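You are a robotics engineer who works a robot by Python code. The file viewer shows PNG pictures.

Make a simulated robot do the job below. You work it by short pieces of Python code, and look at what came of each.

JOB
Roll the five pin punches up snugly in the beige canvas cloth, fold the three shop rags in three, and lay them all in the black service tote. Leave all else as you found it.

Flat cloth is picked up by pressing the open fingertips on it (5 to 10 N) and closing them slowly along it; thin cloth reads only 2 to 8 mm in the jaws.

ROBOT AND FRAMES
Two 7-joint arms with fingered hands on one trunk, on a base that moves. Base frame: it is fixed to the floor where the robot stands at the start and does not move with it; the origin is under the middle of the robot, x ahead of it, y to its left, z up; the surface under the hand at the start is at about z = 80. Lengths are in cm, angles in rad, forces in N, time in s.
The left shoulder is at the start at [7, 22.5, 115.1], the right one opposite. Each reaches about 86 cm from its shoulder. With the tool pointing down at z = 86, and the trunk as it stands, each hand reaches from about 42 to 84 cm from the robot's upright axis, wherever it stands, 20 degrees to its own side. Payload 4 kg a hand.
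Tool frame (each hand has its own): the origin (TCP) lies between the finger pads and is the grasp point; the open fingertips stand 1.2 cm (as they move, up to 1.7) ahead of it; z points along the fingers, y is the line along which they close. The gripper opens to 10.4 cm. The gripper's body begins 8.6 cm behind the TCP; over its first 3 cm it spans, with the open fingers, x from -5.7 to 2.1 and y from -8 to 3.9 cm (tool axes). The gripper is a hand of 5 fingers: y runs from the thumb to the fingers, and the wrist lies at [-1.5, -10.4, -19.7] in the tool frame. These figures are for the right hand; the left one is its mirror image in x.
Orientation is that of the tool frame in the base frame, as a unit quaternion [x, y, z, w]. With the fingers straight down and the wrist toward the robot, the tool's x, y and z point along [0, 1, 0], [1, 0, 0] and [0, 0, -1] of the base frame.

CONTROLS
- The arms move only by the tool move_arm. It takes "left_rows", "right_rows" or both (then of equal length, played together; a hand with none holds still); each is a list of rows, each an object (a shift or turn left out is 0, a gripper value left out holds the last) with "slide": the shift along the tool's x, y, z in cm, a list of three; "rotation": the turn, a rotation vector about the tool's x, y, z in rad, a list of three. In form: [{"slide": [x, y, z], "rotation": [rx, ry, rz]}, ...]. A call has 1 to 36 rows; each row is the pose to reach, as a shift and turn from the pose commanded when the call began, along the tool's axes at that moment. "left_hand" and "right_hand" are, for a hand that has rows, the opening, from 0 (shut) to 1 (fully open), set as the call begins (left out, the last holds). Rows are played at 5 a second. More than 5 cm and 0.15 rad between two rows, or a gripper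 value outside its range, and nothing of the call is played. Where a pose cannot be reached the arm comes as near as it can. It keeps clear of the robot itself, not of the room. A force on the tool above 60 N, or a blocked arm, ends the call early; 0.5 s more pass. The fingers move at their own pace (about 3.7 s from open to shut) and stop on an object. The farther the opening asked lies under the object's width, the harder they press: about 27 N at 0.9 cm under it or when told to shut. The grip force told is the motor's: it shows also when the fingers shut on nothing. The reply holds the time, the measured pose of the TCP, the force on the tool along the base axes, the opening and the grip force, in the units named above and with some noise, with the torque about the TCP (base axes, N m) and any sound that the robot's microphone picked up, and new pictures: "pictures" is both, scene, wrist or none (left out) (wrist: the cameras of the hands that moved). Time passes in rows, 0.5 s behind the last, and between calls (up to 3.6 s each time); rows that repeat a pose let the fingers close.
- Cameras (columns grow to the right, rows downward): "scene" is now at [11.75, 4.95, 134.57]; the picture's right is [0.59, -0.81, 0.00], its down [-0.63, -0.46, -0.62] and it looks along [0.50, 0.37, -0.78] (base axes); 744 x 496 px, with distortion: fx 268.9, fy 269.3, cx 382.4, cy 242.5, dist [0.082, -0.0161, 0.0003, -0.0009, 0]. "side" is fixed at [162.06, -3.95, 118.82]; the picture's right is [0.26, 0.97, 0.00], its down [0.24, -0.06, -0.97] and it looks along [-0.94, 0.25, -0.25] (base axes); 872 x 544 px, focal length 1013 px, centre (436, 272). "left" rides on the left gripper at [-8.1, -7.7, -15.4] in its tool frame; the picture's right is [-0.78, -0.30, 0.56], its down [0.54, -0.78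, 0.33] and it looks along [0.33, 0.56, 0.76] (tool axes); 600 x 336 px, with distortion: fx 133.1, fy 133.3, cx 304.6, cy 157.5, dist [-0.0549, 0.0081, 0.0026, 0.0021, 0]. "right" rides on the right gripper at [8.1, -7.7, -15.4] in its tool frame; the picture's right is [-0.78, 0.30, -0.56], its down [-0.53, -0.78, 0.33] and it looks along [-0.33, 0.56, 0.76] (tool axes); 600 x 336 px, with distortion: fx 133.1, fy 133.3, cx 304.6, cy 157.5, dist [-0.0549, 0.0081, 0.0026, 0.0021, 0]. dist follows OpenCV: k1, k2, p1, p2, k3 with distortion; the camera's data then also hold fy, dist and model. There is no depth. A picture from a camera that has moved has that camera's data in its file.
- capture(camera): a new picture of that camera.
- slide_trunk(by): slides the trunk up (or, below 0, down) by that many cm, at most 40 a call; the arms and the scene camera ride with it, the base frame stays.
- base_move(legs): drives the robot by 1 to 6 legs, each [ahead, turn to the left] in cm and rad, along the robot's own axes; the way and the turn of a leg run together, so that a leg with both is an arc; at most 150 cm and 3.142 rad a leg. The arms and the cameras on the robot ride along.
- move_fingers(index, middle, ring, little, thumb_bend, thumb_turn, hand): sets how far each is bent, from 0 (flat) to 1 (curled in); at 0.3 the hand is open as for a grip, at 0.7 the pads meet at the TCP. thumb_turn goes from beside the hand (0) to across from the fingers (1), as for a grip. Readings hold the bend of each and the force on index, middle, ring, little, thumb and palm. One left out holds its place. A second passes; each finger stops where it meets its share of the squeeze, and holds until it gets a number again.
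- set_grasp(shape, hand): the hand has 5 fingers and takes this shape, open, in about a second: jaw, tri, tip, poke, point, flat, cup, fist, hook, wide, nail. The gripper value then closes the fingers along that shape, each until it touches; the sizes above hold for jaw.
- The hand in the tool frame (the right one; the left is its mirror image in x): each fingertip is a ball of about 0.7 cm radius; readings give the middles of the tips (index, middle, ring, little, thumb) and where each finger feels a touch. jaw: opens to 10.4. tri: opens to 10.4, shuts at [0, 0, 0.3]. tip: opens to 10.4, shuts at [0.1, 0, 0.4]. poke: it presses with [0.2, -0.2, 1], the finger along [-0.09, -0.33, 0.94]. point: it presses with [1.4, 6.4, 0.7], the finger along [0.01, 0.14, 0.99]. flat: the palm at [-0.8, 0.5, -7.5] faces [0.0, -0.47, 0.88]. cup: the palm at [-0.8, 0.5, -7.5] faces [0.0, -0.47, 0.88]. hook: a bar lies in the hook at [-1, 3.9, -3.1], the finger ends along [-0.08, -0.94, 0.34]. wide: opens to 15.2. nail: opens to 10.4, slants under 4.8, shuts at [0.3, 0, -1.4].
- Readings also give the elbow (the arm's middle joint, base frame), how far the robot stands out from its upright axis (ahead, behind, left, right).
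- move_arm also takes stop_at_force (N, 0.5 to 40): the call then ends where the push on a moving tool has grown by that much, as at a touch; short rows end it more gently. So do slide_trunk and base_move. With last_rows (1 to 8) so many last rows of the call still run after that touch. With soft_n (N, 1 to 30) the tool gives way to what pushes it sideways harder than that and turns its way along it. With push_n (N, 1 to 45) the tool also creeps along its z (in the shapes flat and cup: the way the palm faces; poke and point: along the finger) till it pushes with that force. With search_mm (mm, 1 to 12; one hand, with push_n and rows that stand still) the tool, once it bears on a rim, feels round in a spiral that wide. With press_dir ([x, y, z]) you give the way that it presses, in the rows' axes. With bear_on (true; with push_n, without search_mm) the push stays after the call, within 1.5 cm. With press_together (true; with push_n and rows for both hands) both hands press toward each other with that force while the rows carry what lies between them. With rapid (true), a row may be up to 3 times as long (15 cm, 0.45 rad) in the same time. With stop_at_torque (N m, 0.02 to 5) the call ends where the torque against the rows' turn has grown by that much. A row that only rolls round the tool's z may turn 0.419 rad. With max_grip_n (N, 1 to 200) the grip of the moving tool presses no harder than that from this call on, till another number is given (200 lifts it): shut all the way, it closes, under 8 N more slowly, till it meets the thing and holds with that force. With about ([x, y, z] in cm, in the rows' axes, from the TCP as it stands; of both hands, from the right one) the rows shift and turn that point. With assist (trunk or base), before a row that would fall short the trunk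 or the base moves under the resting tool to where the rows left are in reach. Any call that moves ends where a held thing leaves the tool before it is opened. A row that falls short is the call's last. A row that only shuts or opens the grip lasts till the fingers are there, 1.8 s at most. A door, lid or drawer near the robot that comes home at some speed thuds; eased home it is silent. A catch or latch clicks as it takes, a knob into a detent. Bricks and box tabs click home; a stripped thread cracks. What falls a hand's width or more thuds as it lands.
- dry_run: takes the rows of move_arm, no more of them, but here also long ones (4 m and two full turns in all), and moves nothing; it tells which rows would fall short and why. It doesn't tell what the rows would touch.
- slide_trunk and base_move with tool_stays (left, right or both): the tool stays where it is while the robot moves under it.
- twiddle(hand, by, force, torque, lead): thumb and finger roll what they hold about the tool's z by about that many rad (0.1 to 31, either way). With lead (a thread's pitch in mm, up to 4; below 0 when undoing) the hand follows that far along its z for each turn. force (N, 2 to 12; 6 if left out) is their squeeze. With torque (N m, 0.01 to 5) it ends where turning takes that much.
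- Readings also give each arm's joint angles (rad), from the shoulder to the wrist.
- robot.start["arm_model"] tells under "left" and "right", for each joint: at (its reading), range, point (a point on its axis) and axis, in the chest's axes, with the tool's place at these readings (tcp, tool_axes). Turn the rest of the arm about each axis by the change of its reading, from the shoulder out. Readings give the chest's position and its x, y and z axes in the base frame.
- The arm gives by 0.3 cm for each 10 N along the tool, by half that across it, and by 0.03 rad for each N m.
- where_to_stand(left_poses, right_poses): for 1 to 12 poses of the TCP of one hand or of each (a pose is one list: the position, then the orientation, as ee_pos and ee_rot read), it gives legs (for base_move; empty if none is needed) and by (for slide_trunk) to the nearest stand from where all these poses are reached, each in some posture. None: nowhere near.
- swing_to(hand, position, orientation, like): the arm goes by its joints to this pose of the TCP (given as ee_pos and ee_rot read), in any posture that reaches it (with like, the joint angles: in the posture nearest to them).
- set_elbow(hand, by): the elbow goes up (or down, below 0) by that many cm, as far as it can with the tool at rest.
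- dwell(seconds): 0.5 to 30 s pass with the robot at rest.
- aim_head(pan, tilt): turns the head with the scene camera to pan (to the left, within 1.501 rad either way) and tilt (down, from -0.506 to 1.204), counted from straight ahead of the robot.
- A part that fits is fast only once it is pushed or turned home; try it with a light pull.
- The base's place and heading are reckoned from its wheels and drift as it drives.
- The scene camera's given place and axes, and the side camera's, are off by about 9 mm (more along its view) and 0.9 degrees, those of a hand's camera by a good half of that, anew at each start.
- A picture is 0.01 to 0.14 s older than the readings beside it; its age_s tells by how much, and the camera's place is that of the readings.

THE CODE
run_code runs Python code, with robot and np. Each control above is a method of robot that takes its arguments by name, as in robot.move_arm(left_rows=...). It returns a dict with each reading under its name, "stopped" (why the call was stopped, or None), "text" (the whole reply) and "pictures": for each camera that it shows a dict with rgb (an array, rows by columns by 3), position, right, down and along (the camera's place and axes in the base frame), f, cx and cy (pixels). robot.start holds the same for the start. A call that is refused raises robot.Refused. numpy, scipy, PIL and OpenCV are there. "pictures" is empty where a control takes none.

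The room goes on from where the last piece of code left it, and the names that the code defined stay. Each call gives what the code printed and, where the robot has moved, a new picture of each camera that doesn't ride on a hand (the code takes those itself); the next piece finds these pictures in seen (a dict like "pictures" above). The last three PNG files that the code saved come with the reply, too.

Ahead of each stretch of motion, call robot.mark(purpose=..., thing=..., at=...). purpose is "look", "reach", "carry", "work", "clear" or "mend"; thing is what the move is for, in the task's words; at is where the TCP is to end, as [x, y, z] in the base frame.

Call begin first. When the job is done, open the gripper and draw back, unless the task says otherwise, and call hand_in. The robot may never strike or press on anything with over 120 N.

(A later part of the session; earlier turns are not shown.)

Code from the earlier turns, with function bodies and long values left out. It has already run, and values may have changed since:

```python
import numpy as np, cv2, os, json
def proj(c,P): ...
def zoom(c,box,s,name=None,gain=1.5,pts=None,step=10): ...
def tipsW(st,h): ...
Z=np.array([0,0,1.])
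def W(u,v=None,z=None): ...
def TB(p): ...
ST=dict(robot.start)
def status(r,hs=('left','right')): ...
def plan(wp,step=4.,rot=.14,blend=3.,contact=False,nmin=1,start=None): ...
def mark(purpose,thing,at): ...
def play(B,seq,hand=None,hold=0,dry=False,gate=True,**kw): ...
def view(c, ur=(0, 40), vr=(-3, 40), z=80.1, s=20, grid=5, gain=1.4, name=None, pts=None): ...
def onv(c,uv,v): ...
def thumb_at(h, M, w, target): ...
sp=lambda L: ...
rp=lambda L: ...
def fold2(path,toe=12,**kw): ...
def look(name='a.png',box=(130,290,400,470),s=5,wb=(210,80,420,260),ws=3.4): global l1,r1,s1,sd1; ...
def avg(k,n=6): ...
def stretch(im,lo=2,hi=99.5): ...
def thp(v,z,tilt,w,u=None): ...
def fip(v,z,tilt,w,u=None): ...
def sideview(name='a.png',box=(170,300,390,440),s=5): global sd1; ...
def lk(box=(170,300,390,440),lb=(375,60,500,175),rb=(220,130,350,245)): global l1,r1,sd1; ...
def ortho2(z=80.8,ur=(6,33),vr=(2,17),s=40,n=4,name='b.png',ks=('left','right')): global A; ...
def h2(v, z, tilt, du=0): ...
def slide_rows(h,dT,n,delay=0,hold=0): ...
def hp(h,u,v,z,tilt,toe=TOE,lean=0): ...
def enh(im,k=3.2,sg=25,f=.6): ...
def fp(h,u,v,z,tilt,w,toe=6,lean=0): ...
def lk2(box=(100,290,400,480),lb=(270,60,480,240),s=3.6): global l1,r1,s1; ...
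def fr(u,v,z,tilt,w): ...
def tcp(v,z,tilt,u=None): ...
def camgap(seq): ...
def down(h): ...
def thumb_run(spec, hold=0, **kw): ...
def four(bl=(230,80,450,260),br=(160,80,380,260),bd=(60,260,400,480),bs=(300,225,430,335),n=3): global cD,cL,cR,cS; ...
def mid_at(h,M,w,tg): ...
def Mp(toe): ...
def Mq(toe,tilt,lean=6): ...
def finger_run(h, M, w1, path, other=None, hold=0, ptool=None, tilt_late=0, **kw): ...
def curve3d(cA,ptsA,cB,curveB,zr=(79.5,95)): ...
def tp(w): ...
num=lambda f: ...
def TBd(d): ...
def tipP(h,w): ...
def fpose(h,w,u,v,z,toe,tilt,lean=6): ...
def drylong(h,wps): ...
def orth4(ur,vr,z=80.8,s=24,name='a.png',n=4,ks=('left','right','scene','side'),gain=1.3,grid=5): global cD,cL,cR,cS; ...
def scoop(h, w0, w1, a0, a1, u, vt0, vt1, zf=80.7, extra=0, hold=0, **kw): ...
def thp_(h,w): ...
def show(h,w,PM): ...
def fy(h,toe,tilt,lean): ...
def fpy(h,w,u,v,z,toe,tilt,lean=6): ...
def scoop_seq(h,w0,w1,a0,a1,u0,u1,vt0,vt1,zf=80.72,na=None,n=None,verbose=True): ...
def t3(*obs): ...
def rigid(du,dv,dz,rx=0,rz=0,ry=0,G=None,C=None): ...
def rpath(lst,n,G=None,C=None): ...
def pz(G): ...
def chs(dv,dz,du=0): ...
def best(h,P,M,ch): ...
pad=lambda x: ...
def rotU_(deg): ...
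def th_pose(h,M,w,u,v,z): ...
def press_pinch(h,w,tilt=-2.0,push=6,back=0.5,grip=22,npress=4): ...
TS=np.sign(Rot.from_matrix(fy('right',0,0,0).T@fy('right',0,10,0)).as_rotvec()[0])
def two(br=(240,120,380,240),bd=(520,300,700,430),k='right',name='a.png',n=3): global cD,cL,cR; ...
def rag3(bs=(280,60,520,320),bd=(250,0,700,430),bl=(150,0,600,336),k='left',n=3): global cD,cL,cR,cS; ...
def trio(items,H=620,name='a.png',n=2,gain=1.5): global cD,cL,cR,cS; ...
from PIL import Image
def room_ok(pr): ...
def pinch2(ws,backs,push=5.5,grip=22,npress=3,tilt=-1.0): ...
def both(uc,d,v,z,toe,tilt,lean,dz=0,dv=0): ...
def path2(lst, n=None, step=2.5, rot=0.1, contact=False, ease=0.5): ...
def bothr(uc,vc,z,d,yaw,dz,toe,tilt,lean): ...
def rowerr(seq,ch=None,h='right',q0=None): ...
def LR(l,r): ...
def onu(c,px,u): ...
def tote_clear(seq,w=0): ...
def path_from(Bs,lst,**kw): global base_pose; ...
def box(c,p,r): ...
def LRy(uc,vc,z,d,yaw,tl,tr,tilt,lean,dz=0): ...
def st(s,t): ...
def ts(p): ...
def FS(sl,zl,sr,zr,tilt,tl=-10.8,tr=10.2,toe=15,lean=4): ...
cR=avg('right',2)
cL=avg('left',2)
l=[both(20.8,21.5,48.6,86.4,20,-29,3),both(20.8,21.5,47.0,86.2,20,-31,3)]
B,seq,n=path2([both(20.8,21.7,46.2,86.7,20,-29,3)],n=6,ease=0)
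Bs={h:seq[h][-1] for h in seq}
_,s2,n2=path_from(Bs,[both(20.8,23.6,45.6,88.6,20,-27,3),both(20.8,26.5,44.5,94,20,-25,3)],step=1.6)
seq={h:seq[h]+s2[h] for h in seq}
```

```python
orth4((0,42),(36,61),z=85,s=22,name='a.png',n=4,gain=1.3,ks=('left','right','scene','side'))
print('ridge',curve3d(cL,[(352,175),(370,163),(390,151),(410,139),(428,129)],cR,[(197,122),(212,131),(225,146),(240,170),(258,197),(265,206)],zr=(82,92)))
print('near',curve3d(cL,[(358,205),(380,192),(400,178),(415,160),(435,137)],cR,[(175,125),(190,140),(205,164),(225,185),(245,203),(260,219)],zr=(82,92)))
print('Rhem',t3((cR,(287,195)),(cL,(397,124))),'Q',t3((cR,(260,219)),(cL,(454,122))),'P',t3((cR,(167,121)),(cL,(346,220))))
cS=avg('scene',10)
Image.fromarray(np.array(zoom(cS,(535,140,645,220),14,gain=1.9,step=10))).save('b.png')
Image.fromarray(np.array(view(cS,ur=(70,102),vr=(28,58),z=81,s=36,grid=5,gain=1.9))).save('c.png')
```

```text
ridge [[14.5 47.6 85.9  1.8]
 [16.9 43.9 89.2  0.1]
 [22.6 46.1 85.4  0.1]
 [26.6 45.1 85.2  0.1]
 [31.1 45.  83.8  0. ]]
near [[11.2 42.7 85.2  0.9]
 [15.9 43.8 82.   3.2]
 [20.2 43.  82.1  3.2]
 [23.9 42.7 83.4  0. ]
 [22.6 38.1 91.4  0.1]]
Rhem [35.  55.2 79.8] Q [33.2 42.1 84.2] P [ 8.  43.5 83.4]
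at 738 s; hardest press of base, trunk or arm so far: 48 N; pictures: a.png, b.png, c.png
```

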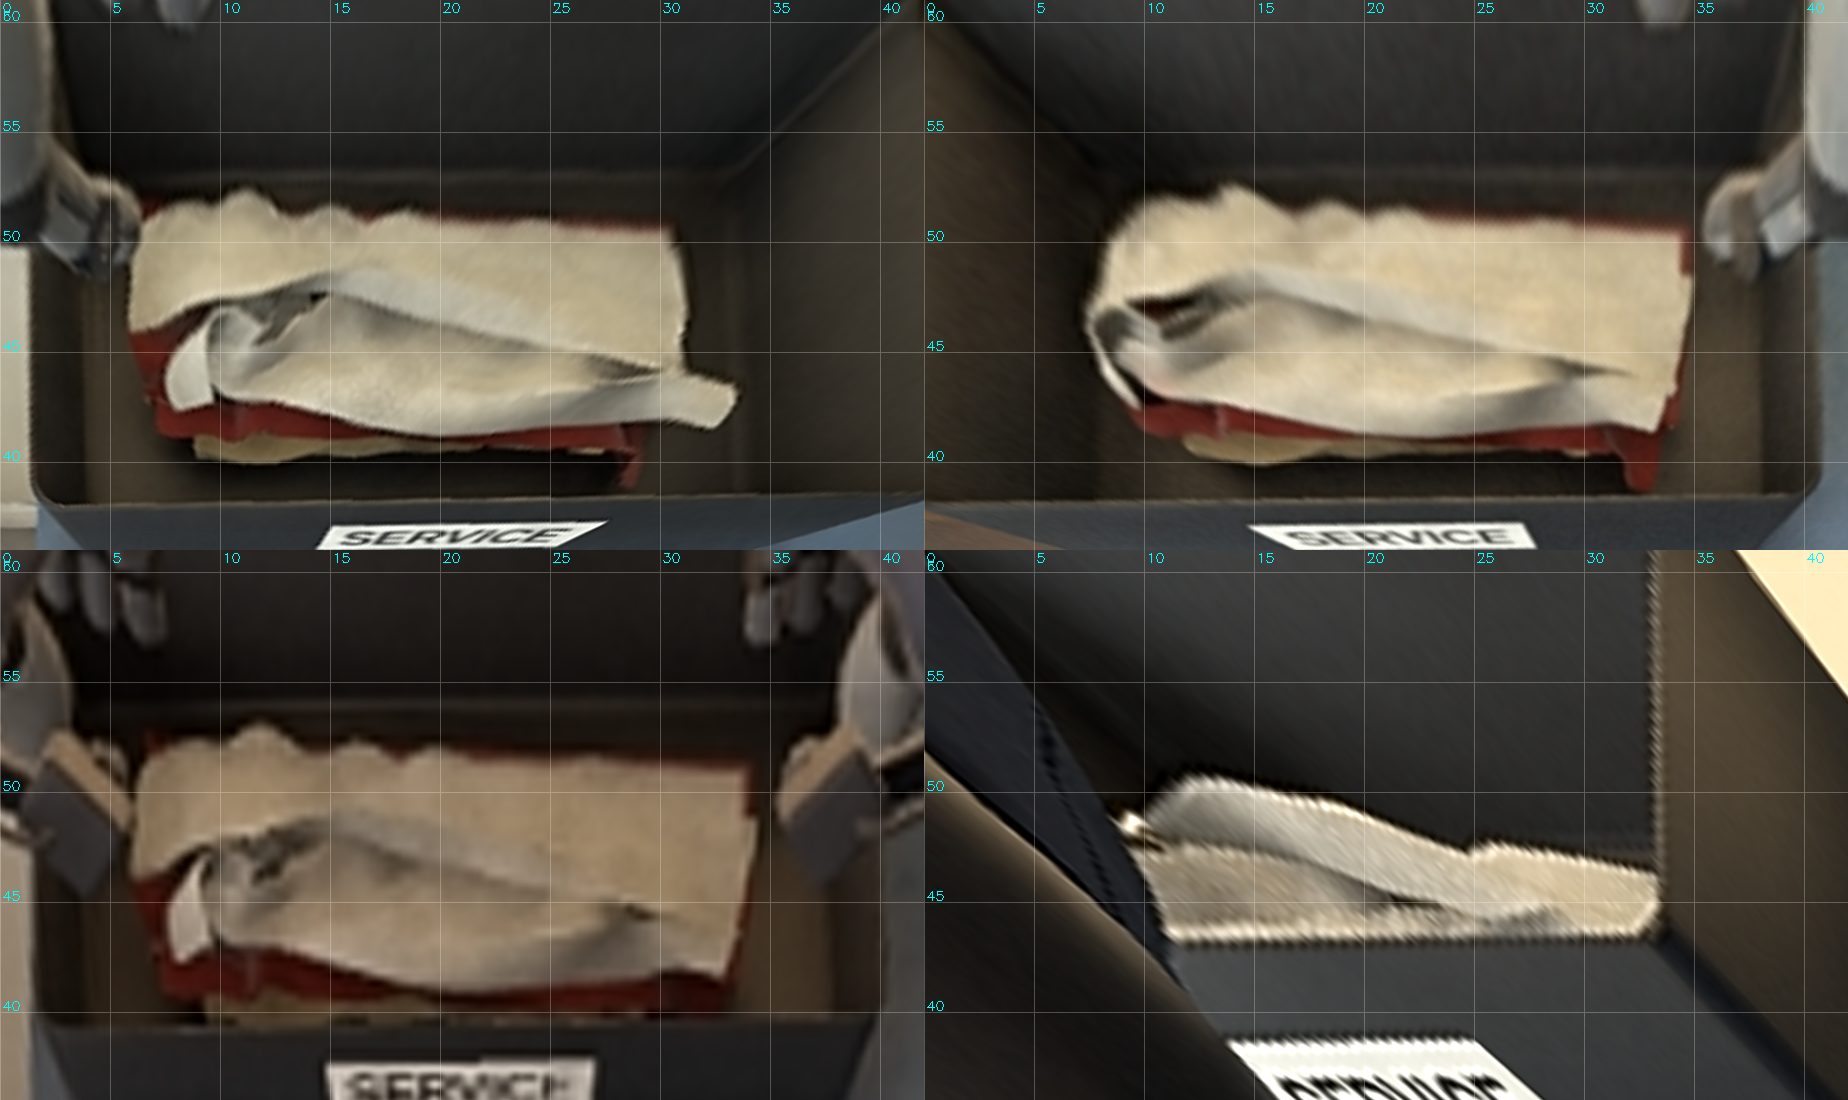

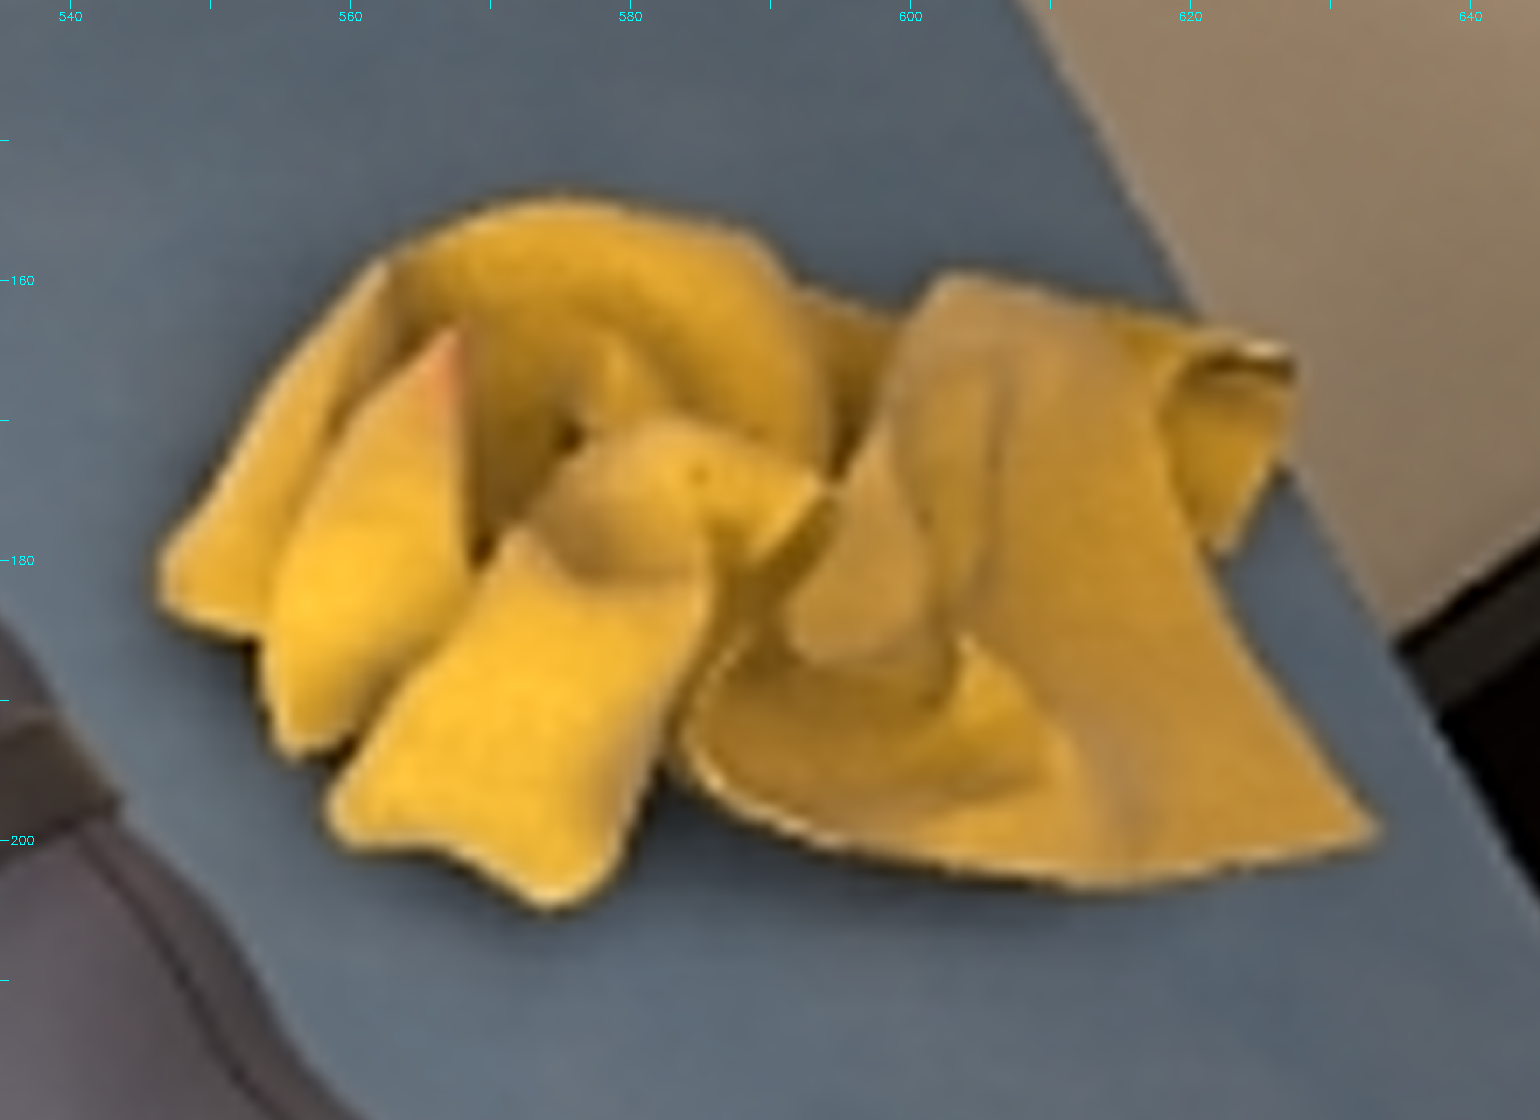

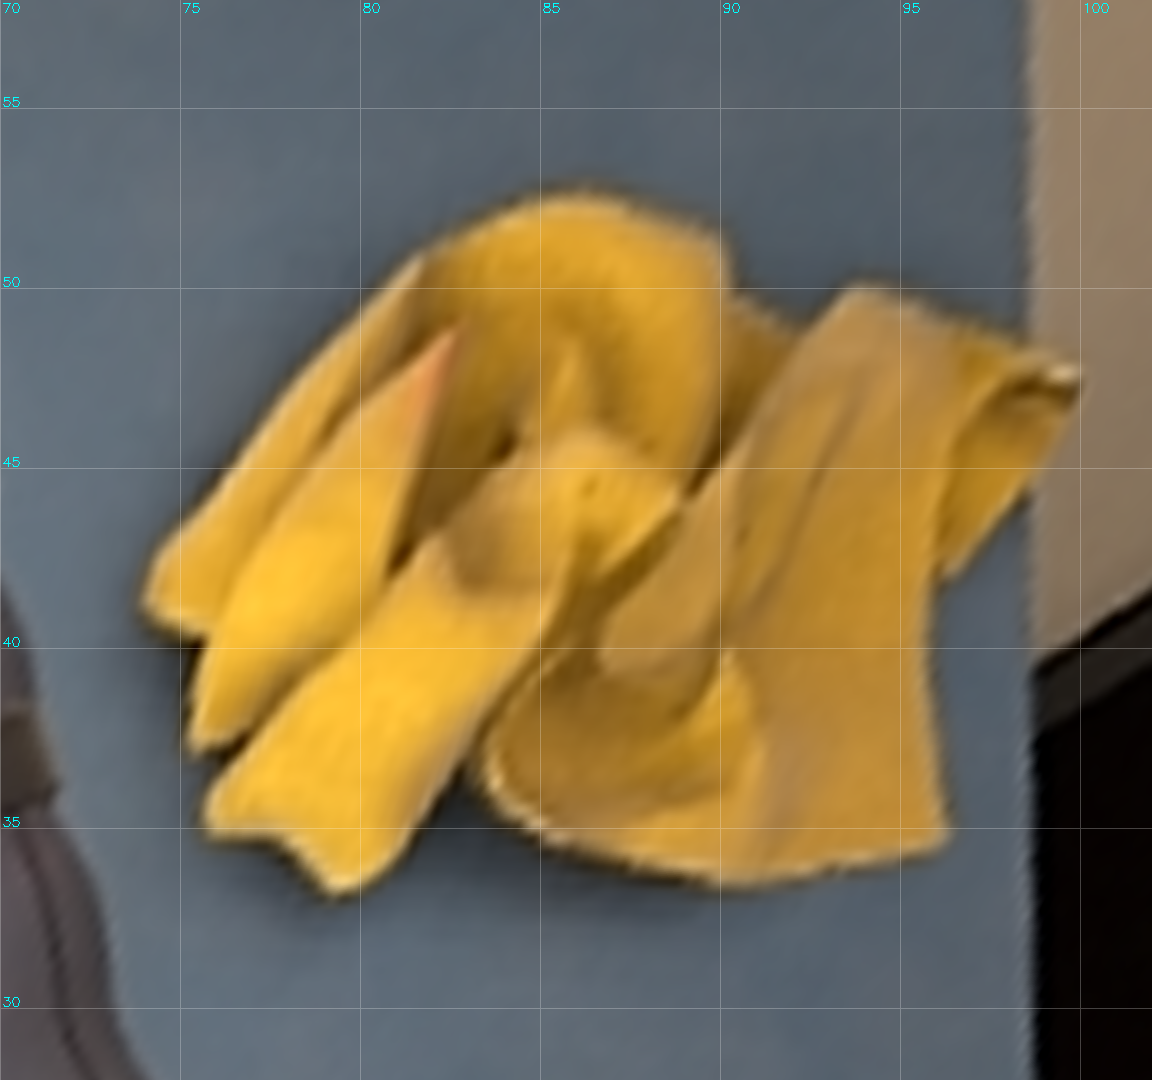

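```python
wpR=[(W(50,40,97),fy('right',0,-20,0)),(W(73,33,93.5),fy('right',-30,-12,-2))]
wpL=[(W(10,36,96),fy('left',28,-20,3)),(W(18,25,94),fy('left',45,-10,3))]
B,seq,n=plan({'right':wpR,'left':wpL},step=3.6,rot=0.12); pr=play(B,seq,dry=True); print(n,np.round(pr['right']['Q'][::3],2))
mark('reach','yellow shop rag',wpR[-1][0]); r=play(B,seq,{'right':4.5/10.4})
cR=avg('right',6); cS=avg('scene',3)
Image.fromarray(np.array(zoom(cR,(200,60,440,260),6,gain=1.15,step=10))).save('a.png')
Image.fromarray(np.array(view(cR,ur=(70,102),vr=(28,58),z=81,s=36,grid=5,gain=1.15))).save('c.png')
```

```text
pred right n 13 err 0.0 margin 0.78 q [ 0.27  0.8  -0.09  1.59  0.31 -1.09  0.64] elbow end [ 67. -10. 105.] min [ 56. -10. 102.] max [ 67.  -0. 105.]
 pred left n 13 err 0.0 margin 0.51 q [ 0.36  0.37 -0.57  2.    0.61 -1.24  0.02] elbow end [-13.  -4.  99.] min [-14.  -4.  99.] max [-11.  -0. 100.]
 dry: None | every row is in reach
13 [[ 0.58  0.43 -0.57  1.5   0.5  -0.73  0.21]
 [ 0.48  0.55 -0.42  1.68  0.38 -0.92  0.38]
 [ 0.39  0.66 -0.29  1.73  0.33 -1.02  0.5 ]
 [ 0.3   0.75 -0.16  1.68  0.31 -1.07  0.59]
 [ 0.27  0.8  -0.09  1.59  0.31 -1.09  0.64]]
right T [72.96 33.03 93.53] w 4.41 gf 0.1 F [-1.2, 0.1, 1.2] ff [0.0, 0.0, 0.0, 0.0, 0.0, 0.0] el [ 66. -10. 105.] q [ 0.27  0.79 -0.09  1.59  0.31 -1.09  0.63]
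left T [17.98 24.98 93.94] w 3.25 gf 0.0 F [-2.3, 0.7, 2.2] ff [0.0, 0.0, 0.0, 0.0, 0.0, 0.0] el [-13.  -3.  99.] q [ 0.37  0.38 -0.58  2.    0.62 -1.23  0.02]
  | left joints allow a turn about the tool's z of: [3.491, -1.222] / right joints allow a turn about the tool's z of: [2.443, -2.094] / hardest press of base, trunk or arm so far: 48 N / stops so far: 1
at 741 s; hardest press of base, trunk or arm so far: 48 N; pictures: scene, side, a.png, c.png
```

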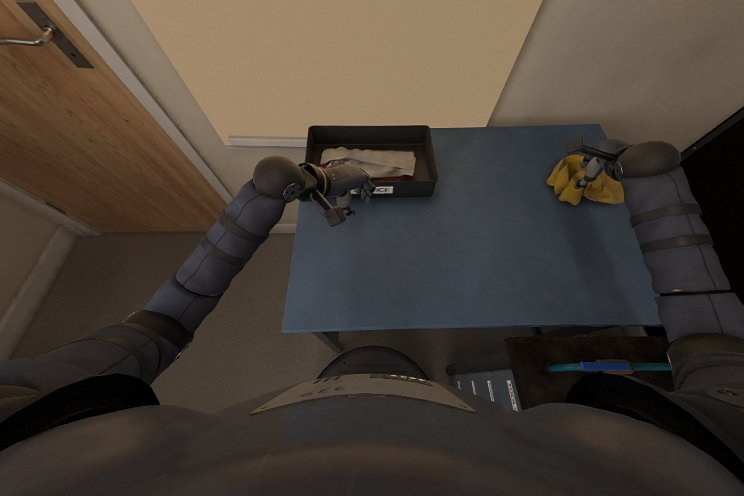

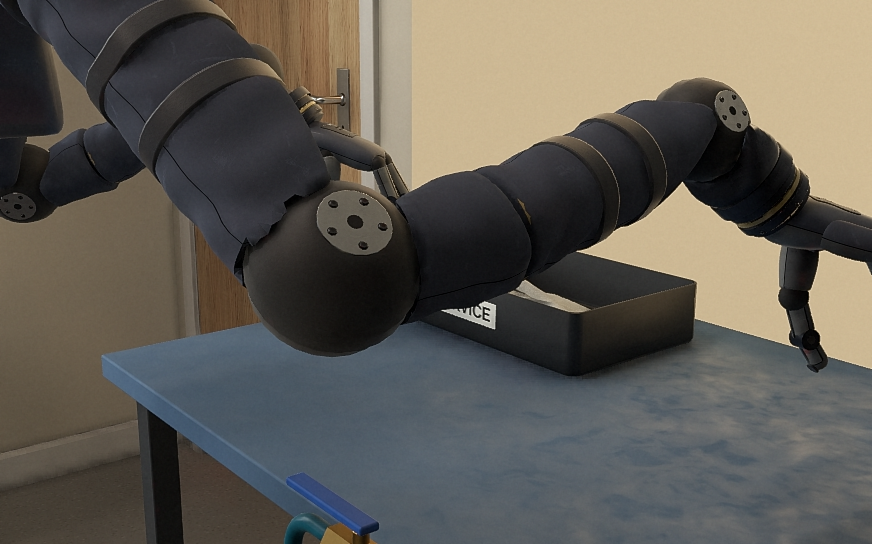

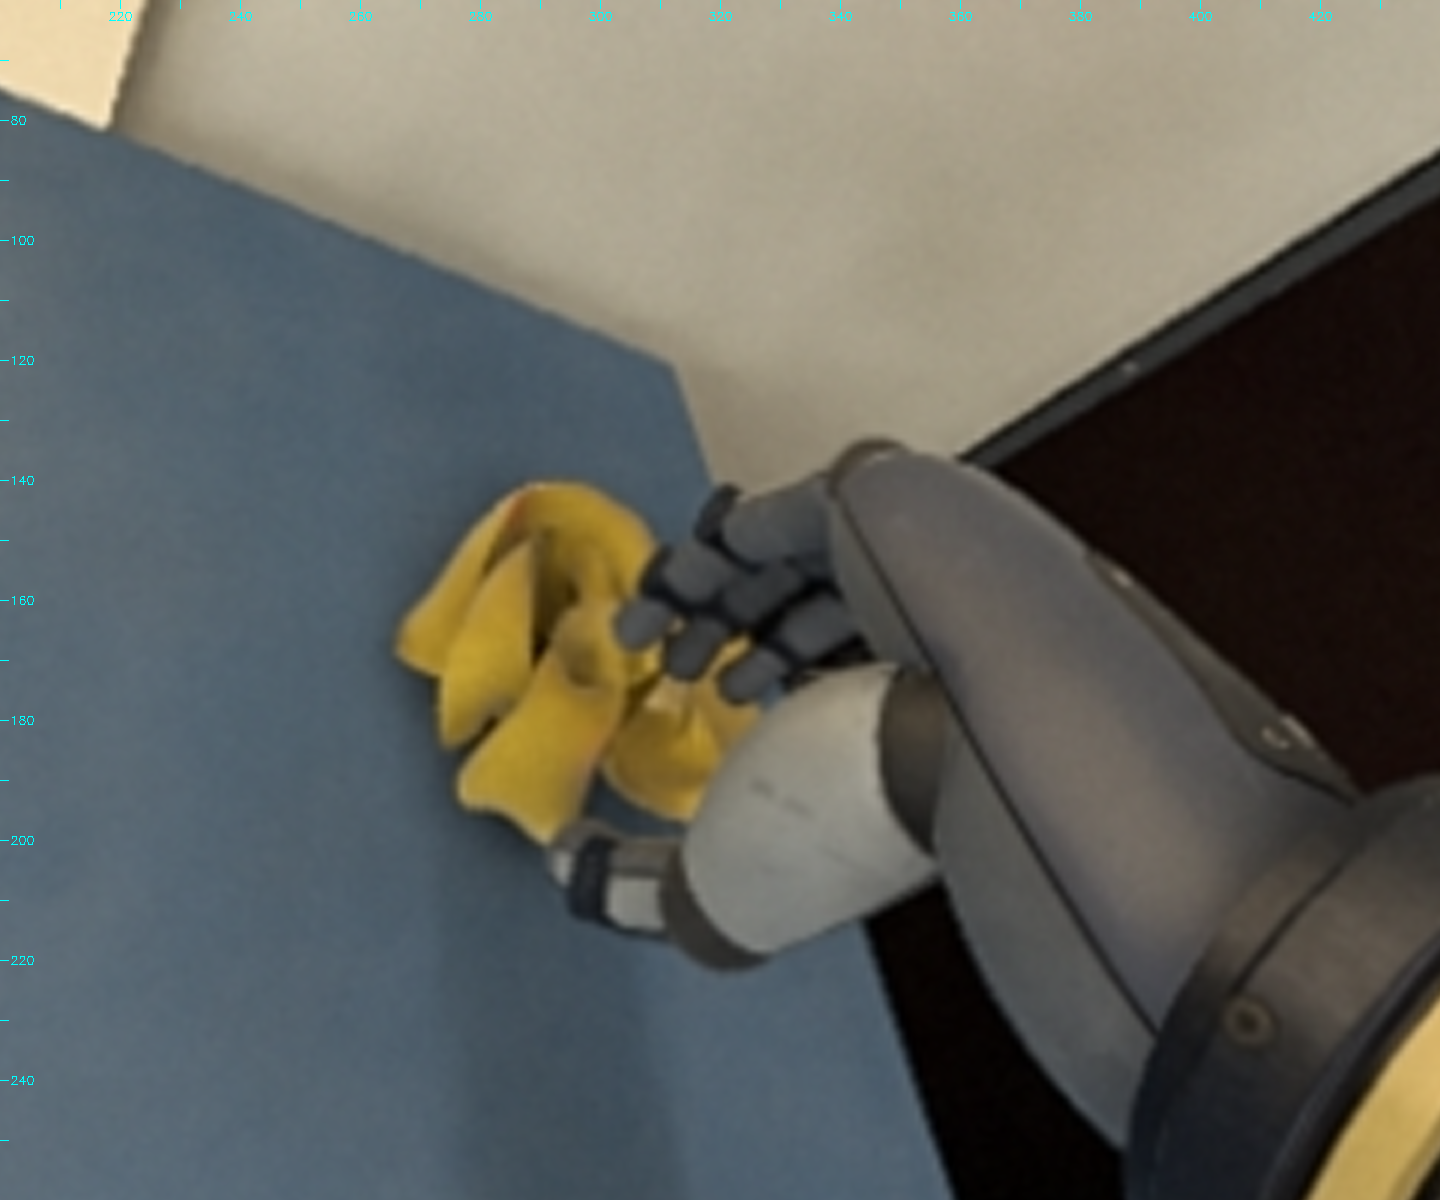

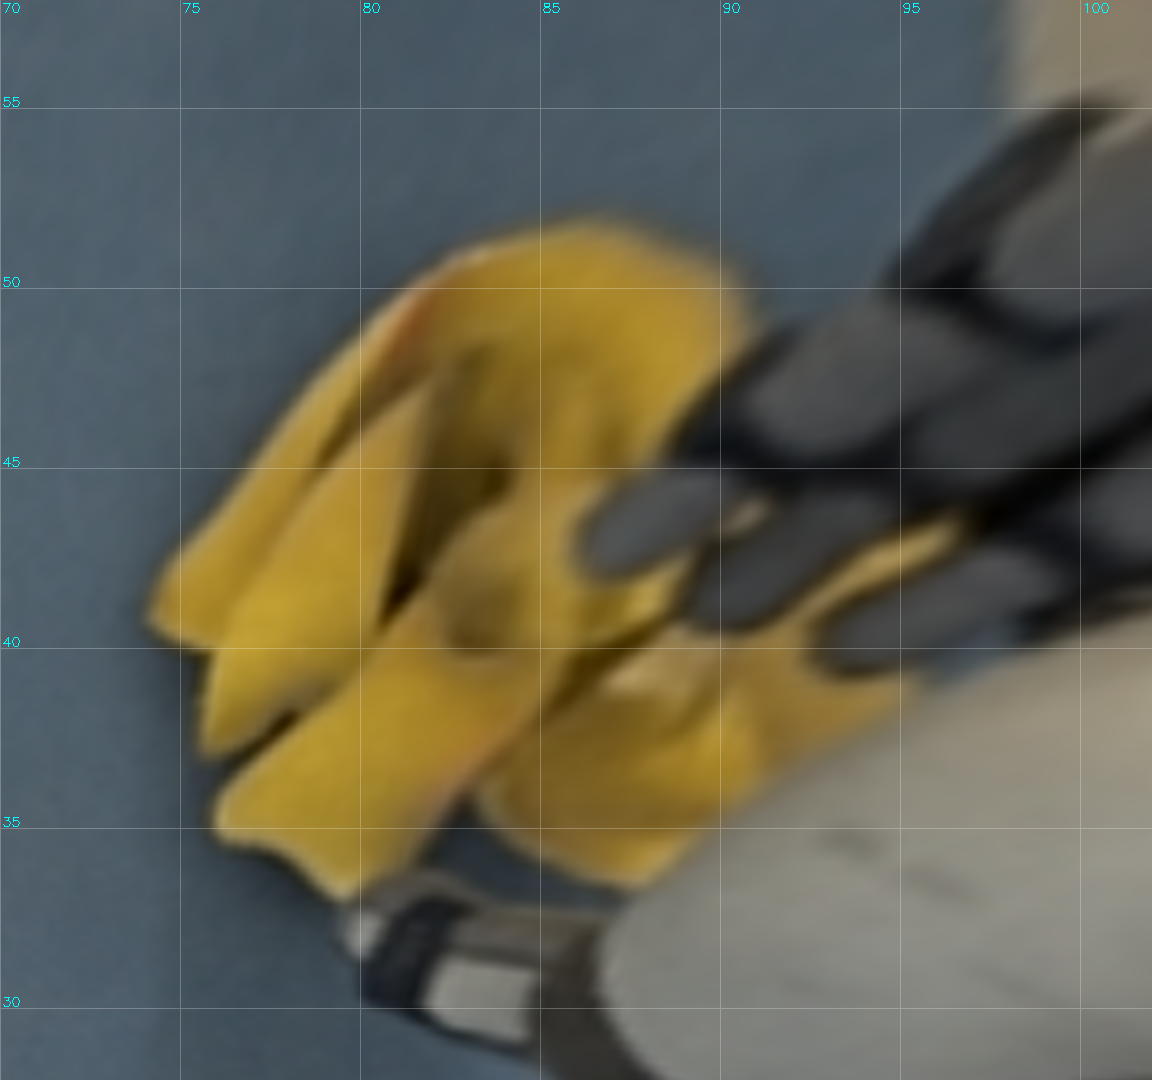

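```python
M=fy('right',-33,1,0); w=5.2
PM=th_pose('right',M,w,78.1,34.9,81.4); show('right',w,PM)
B,seq,n=plan({'right':[(PM[0]+Z*5.5,M),PM]},step=2.0,rot=0.1,blend=2); pr=play(B,seq,dry=True); print(np.round(pr['right']['Q'][-1],2))
mark('reach','yellow shop rag',PM[0]); r=play(B,seq,{'right':w/10.4})
rows=[{'slide':[0,0,0.25],'rotation':[0,0,0]}]+[{'slide':[0,0,0.45],'rotation':[0,0,0]}]*2
r=robot.move_arm(right_rows=rows,push_n=8); status(r,('right',)); print([TB(p).round(2) for p in tipsW(ST,'right')])
rows=[{'slide':[0,-0.2*min(w,0.56*k),0],'rotation':[np.radians(1.0*min(1,k/8))*TS,0,0]} for k in range(1,14)]
r=robot.move_arm(right_rows=rows,right_hand=0.0,push_n=8,max_grip_n=18); status(r,('right',)); print([TB(p).round(2) for p in tipsW(ST,'right')])
trio([('right',(230,100,380,240)),('scene',(535,130,645,220))],H=760,name='a.png',n=3,gain=1.3)
```

```text
right TCP [79.9 37.7 81.6] mid [82.7 39.9 81.2] idx [81.2 40.8 81.2] ring [84.1 39.  81.6] th [78.1 34.9 81.4] cam [69.1 35.9 97.2] wr [ 75.7  28.5 101.5]
 pred right n 10 err 0.0 margin 0.57 q [ 0.74  0.62 -0.23  0.61  0.49 -0.78  0.22] elbow end [ 62.   1. 108.] min [ 62. -10. 105.] max [ 66.   1. 109.]
 dry: None | every row is in reach
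[ 0.74  0.62 -0.23  0.61  0.49 -0.78  0.22]
right T [79.95 37.81 81.7 ] w 5.08 gf 0.1 F [-1.2, -0.3, 2.5] ff [0.0, 0.0, 0.0, 0.0, 0.1, 0.1] el [ 62.   1. 108.] q [ 0.74  0.62 -0.22  0.61  0.48 -0.78  0.22]
  | right joints allow a turn about the tool's z of: [0.698, -0.349] / hardest press of base, trunk or arm so far: 48 N / stops so far: 1
right T [79.98 37.84 81.35] w 5.22 gf 0.0 F [-0.2, -1.0, 5.7] ff [0.0, 0.0, 0.0, 0.0, 0.1, 0.0] el [ 62.   2. 108.] q [ 0.75  0.61 -0.22  0.58  0.48 -0.76  0.21]
  | right joints allow a turn about the tool's z of: [0.698, -0.175] / hardest press of base, trunk or arm so far: 48 N / stops so far: 1
[array([81.26, 40.97, 80.9 ]), array([82.73, 39.97, 80.95]), array([84.16, 39.19, 81.27]), array([85.56, 38.58, 82.61]), array([78.12, 34.96, 81.01])]
right T [79.4  37.08 81.34] w 0.0 gf 18.1 F [0.0, 1.1, 8.2] ff [0.0, 0.1, 0.0, 0.0, 0.1, 0.0] el [ 62.   1. 108.] q [ 0.7   0.63 -0.22  0.66  0.48 -0.8   0.24]
  | right joints allow a turn about the tool's z of: [0.698, -0.349] / hardest press of base, trunk or arm so far: 48 N / stops so far: 1
[array([79.48, 37.44, 80.96]), array([80.67, 36.99, 80.99]), array([81.8 , 35.61, 81.27]), array([83.13, 34.92, 82.55]), array([78.86, 36.12, 81.11])]
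(760, 1742, 3)
at 747 s; hardest press of base, trunk or arm so far: 48 N; pictures: scene, side, a.png
```

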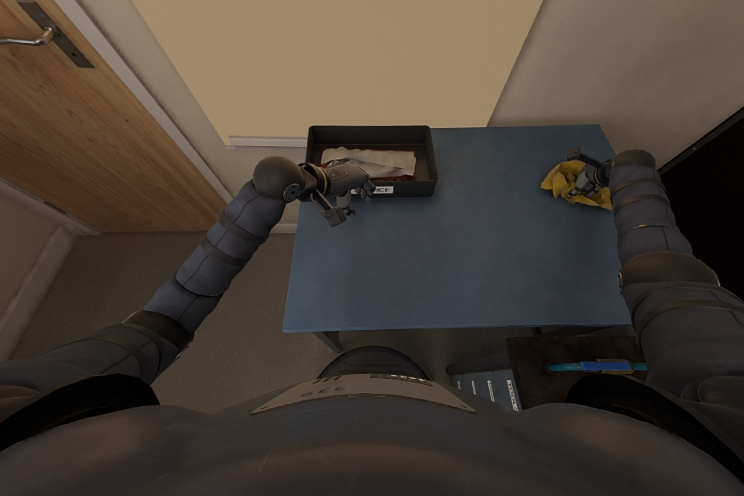

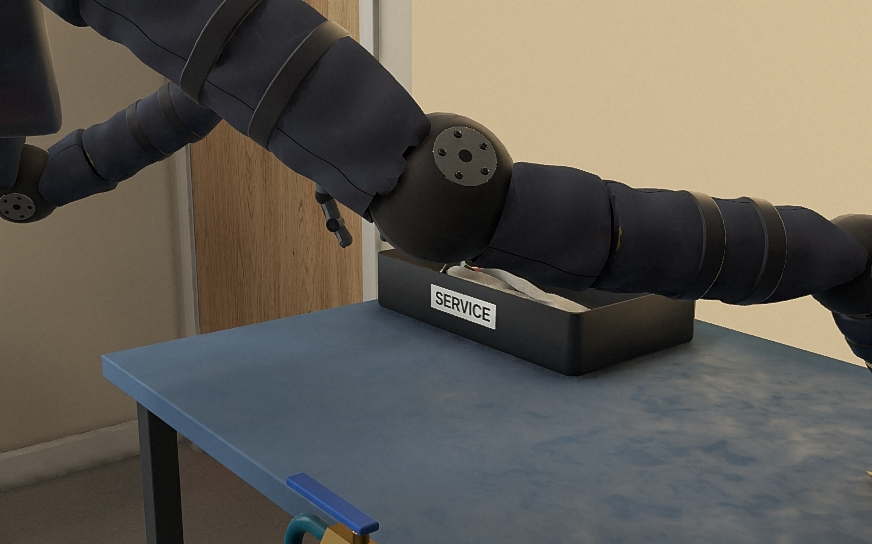

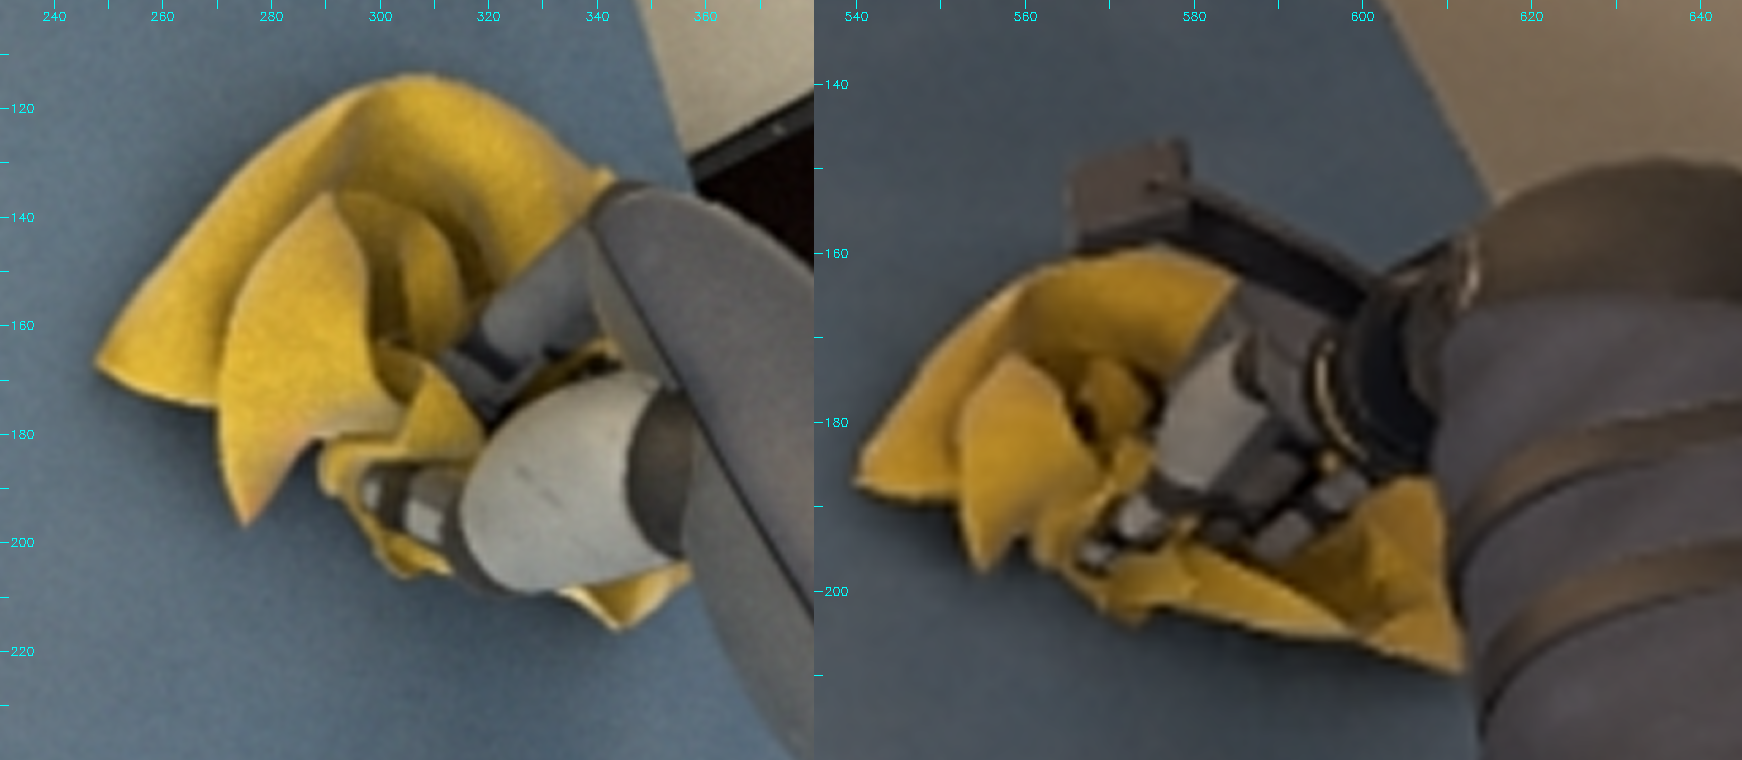

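```python
wp=[(W(79,36.7,84.5),fy('right',-33,-2,0)),(W(73,34,102),fy('right',-30,-22,0)),(W(58,29,117),fy('right',-18,-38,0)),(W(52,27,119),fy('right',-12,-40,0))]
B,seq,n=plan({'right':wp},step=3.2,rot=0.11,blend=4,contact=True); pr=play(B,seq,dry=True); print(n,np.round(pr['right']['Q'][::4],2))
mark('carry','yellow shop rag',wp[-1][0]); r=play(B,seq)
cS=avg('scene',3); cD=avg('side',3); cL=avg('left',3); cR=avg('right',3)
P=W(52,27,102)
trio([('side',(450,0,720,440)),('scene',(440,60,620,240))],H=900,name='a.png',n=3,gain=1.2)
trio([('left',(240,0,420,170)),('right',(190,150,380,336))],H=850,name='b.png',n=3,gain=1.2)
```

```text
pred right n 17 err 0.0 margin 0.05 q [ 0.38  0.82 -0.11  2.46  0.2  -1.44  0.75] elbow end [ 67.  -8. 107.] min [ 63. -12. 106.] max [ 68.  -1. 107.]
 dry: None | every row is in reach
17 [[ 0.63  0.66 -0.2   0.81  0.46 -0.85  0.31]
 [ 0.34  0.8  -0.08  1.49  0.34 -1.02  0.59]
 [ 0.22  0.85  0.02  1.92  0.26 -1.15  0.71]
 [ 0.25  0.86  0.01  2.25  0.21 -1.3   0.75]
 [ 0.38  0.82 -0.11  2.46  0.2  -1.44  0.75]]
right T [ 52.15  27.2  118.96] w 0.0 gf 18.0 F [-1.0, 1.3, -0.4] ff [0.0, 0.1, 0.0, 0.0, 0.0, 0.1] el [ 67.  -8. 106.] q [ 0.39  0.8  -0.11  2.45  0.21 -1.46  0.74]
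  | right joints allow a turn about the tool's z of: [1.571, -4.538] / hardest press of base, trunk or arm so far: 48 N / stops so far: 1
(900, 1452, 3)
(850, 1768, 3)
at 754 s; hardest press of base, trunk or arm so far: 48 N; pictures: scene, side, a.png, b.png
```

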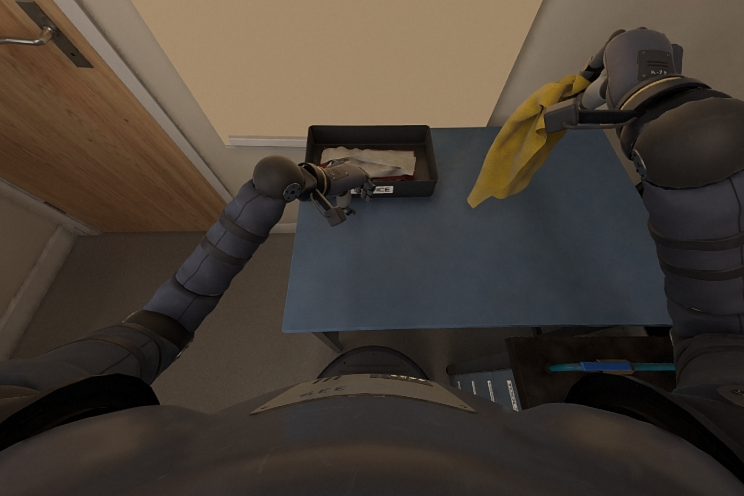

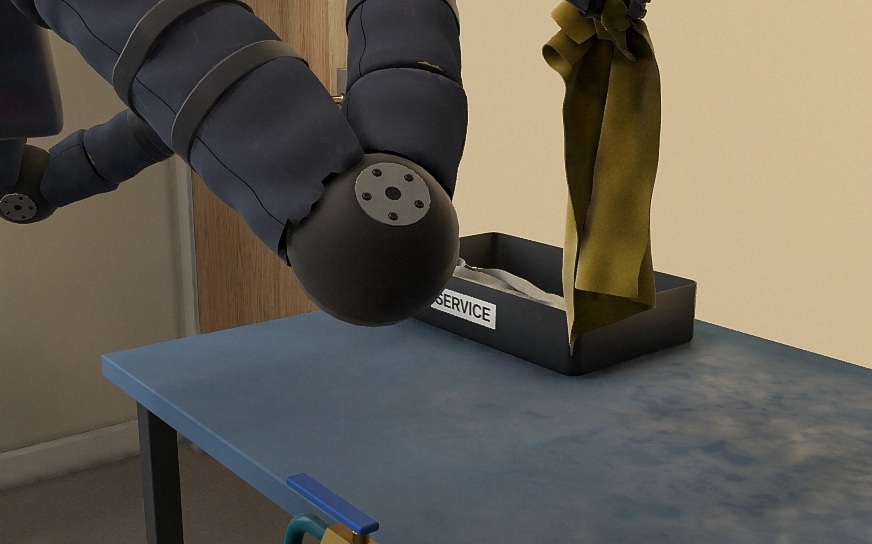

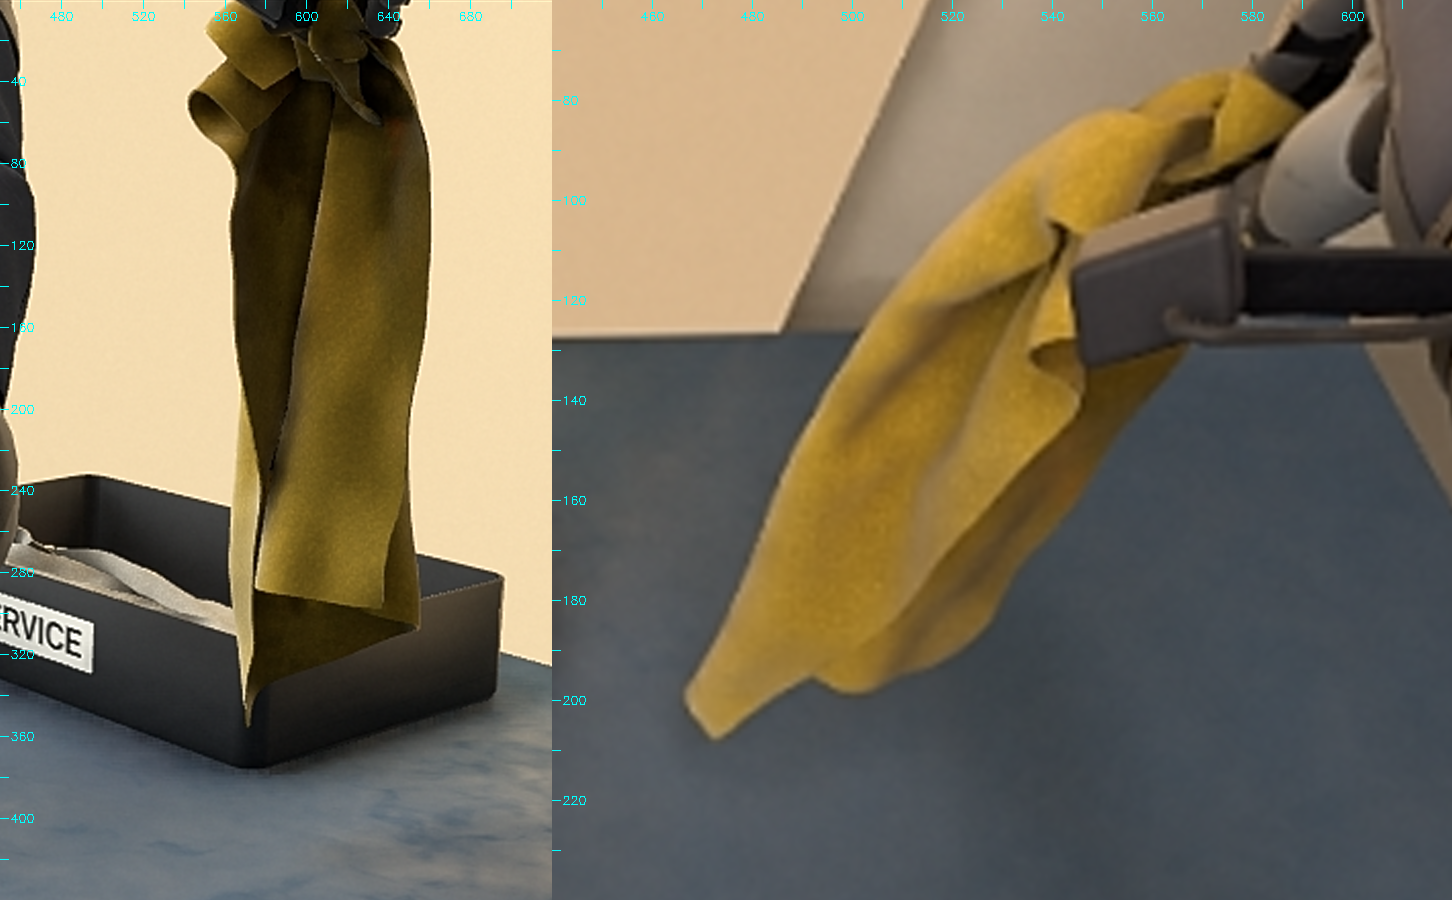

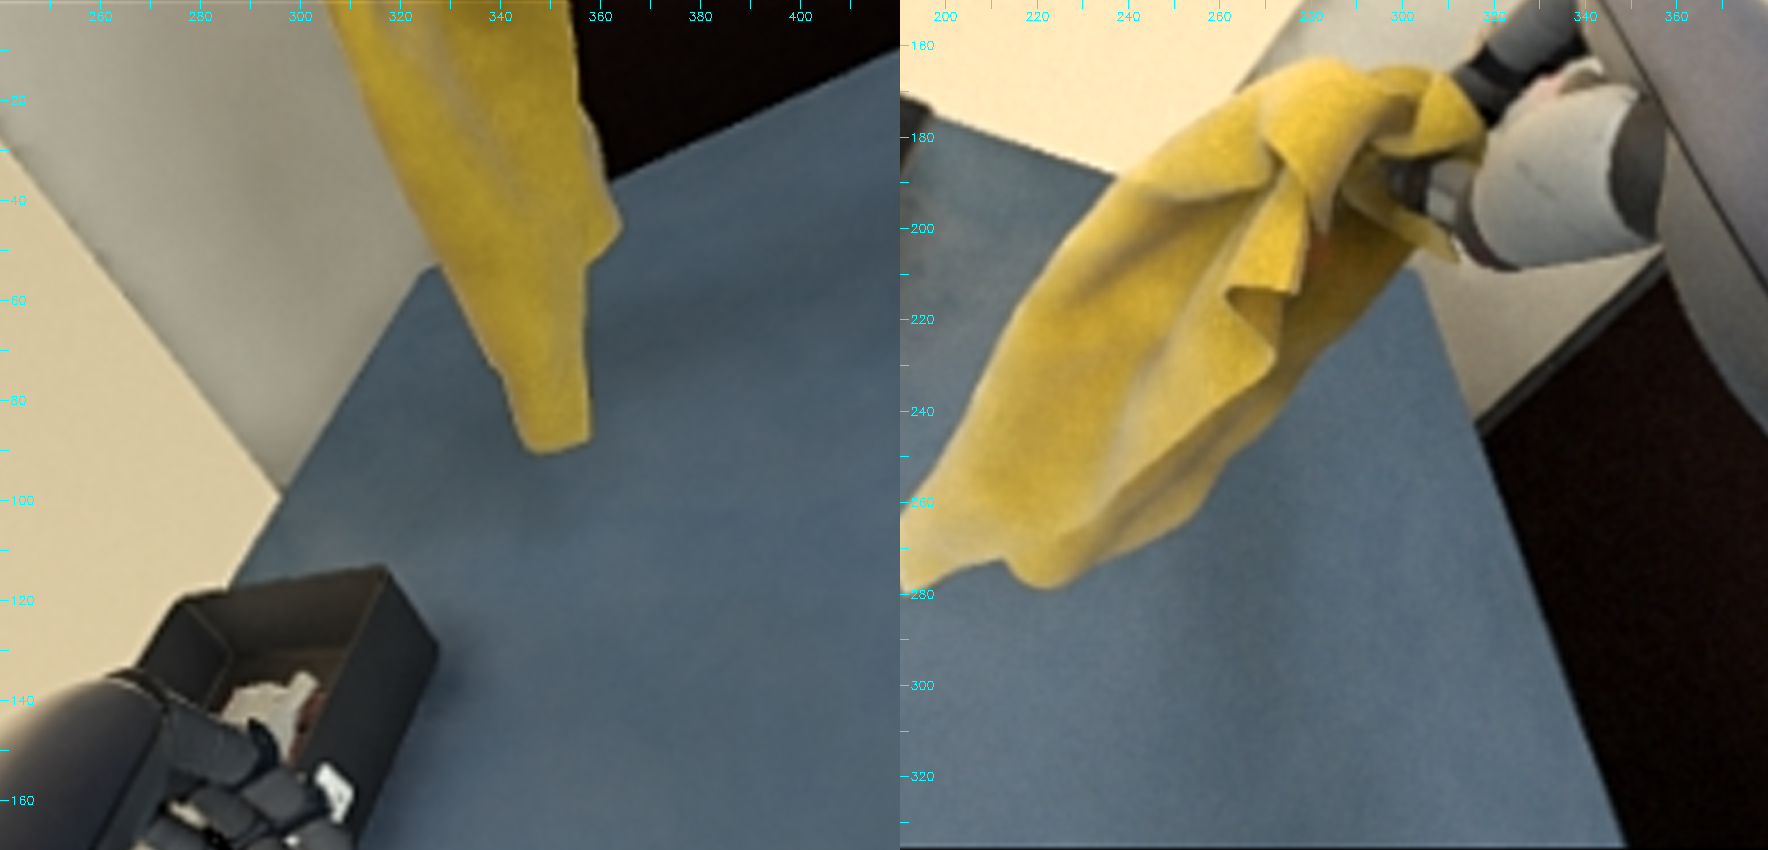

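```python
from PIL import ImageDraw
def epi(cA,pts,cB,bx,s,urange,gain=1.2,cols=('red','cyan','magenta','lime','white','blue')):
    im=zoom(cB,bx,s,gain=gain,step=10); d=ImageDraw.Draw(im)
    for p,col in zip(pts,cols):
        X=np.array([W(*onu(cA,p,u)) for u in urange]); q=(proj(cB,X)+0.5-np.array(bx[:2]))*s
        d.line([tuple(x) for x in q],fill=col,width=1)
        for u,x in zip(urange,q): d.ellipse([x[0]-2,x[1]-2,x[0]+2,x[1]+2],fill=col); d.text((x[0]+3,x[1]),str(u),fill=col)
    return np.array(im)
cS=avg('scene',6); cD=avg('side',3); cL=avg('left',4); cR=avg('right',4)
pts=[(571,355),(655,308),(638,297),(577,287),(563,290)]; ur=list(range(44,60,2))
Image.fromarray(np.hstack([epi(cD,pts,cS,(455,145,555,225),10,ur,1.5),epi(cD,pts,cL,(305,20,385,100),10,ur)])).save('a.png')
Image.fromarray(np.hstack([epi(cD,pts,cR,(160,215,290,305),9,ur),np.array(zoom(cD,(550,230,665,365),6,gain=2.2,step=10))])).save('b.png')
```

```text
Traceback (most recent call last):
  File "code358", line 11, in <module>
    Image.fromarray(np.hstack([epi(cD,pts,cS,(455,145,555,225),10,ur,1.5),epi(cD,pts,cL,(305,20,385,100),10,ur)])).save('a.png')
                               ~~~^^^^^^^^^^^^^^^^^^^^^^^^^^^^^^^^^^^^^^^
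  File "code358", line 3, in epi
    im=zoom(cB,bx,s,gain=gain,step=10); d=ImageDraw.Draw(im)
                                          ~~~~~~~~~~~~~~^^^^
AttributeError: 'numpy.ndarray' object has no attribute '_ensure_mutable'
at 754 s; hardest press of base, trunk or arm so far: 48 N; pictures: none, as the robot has not moved
```

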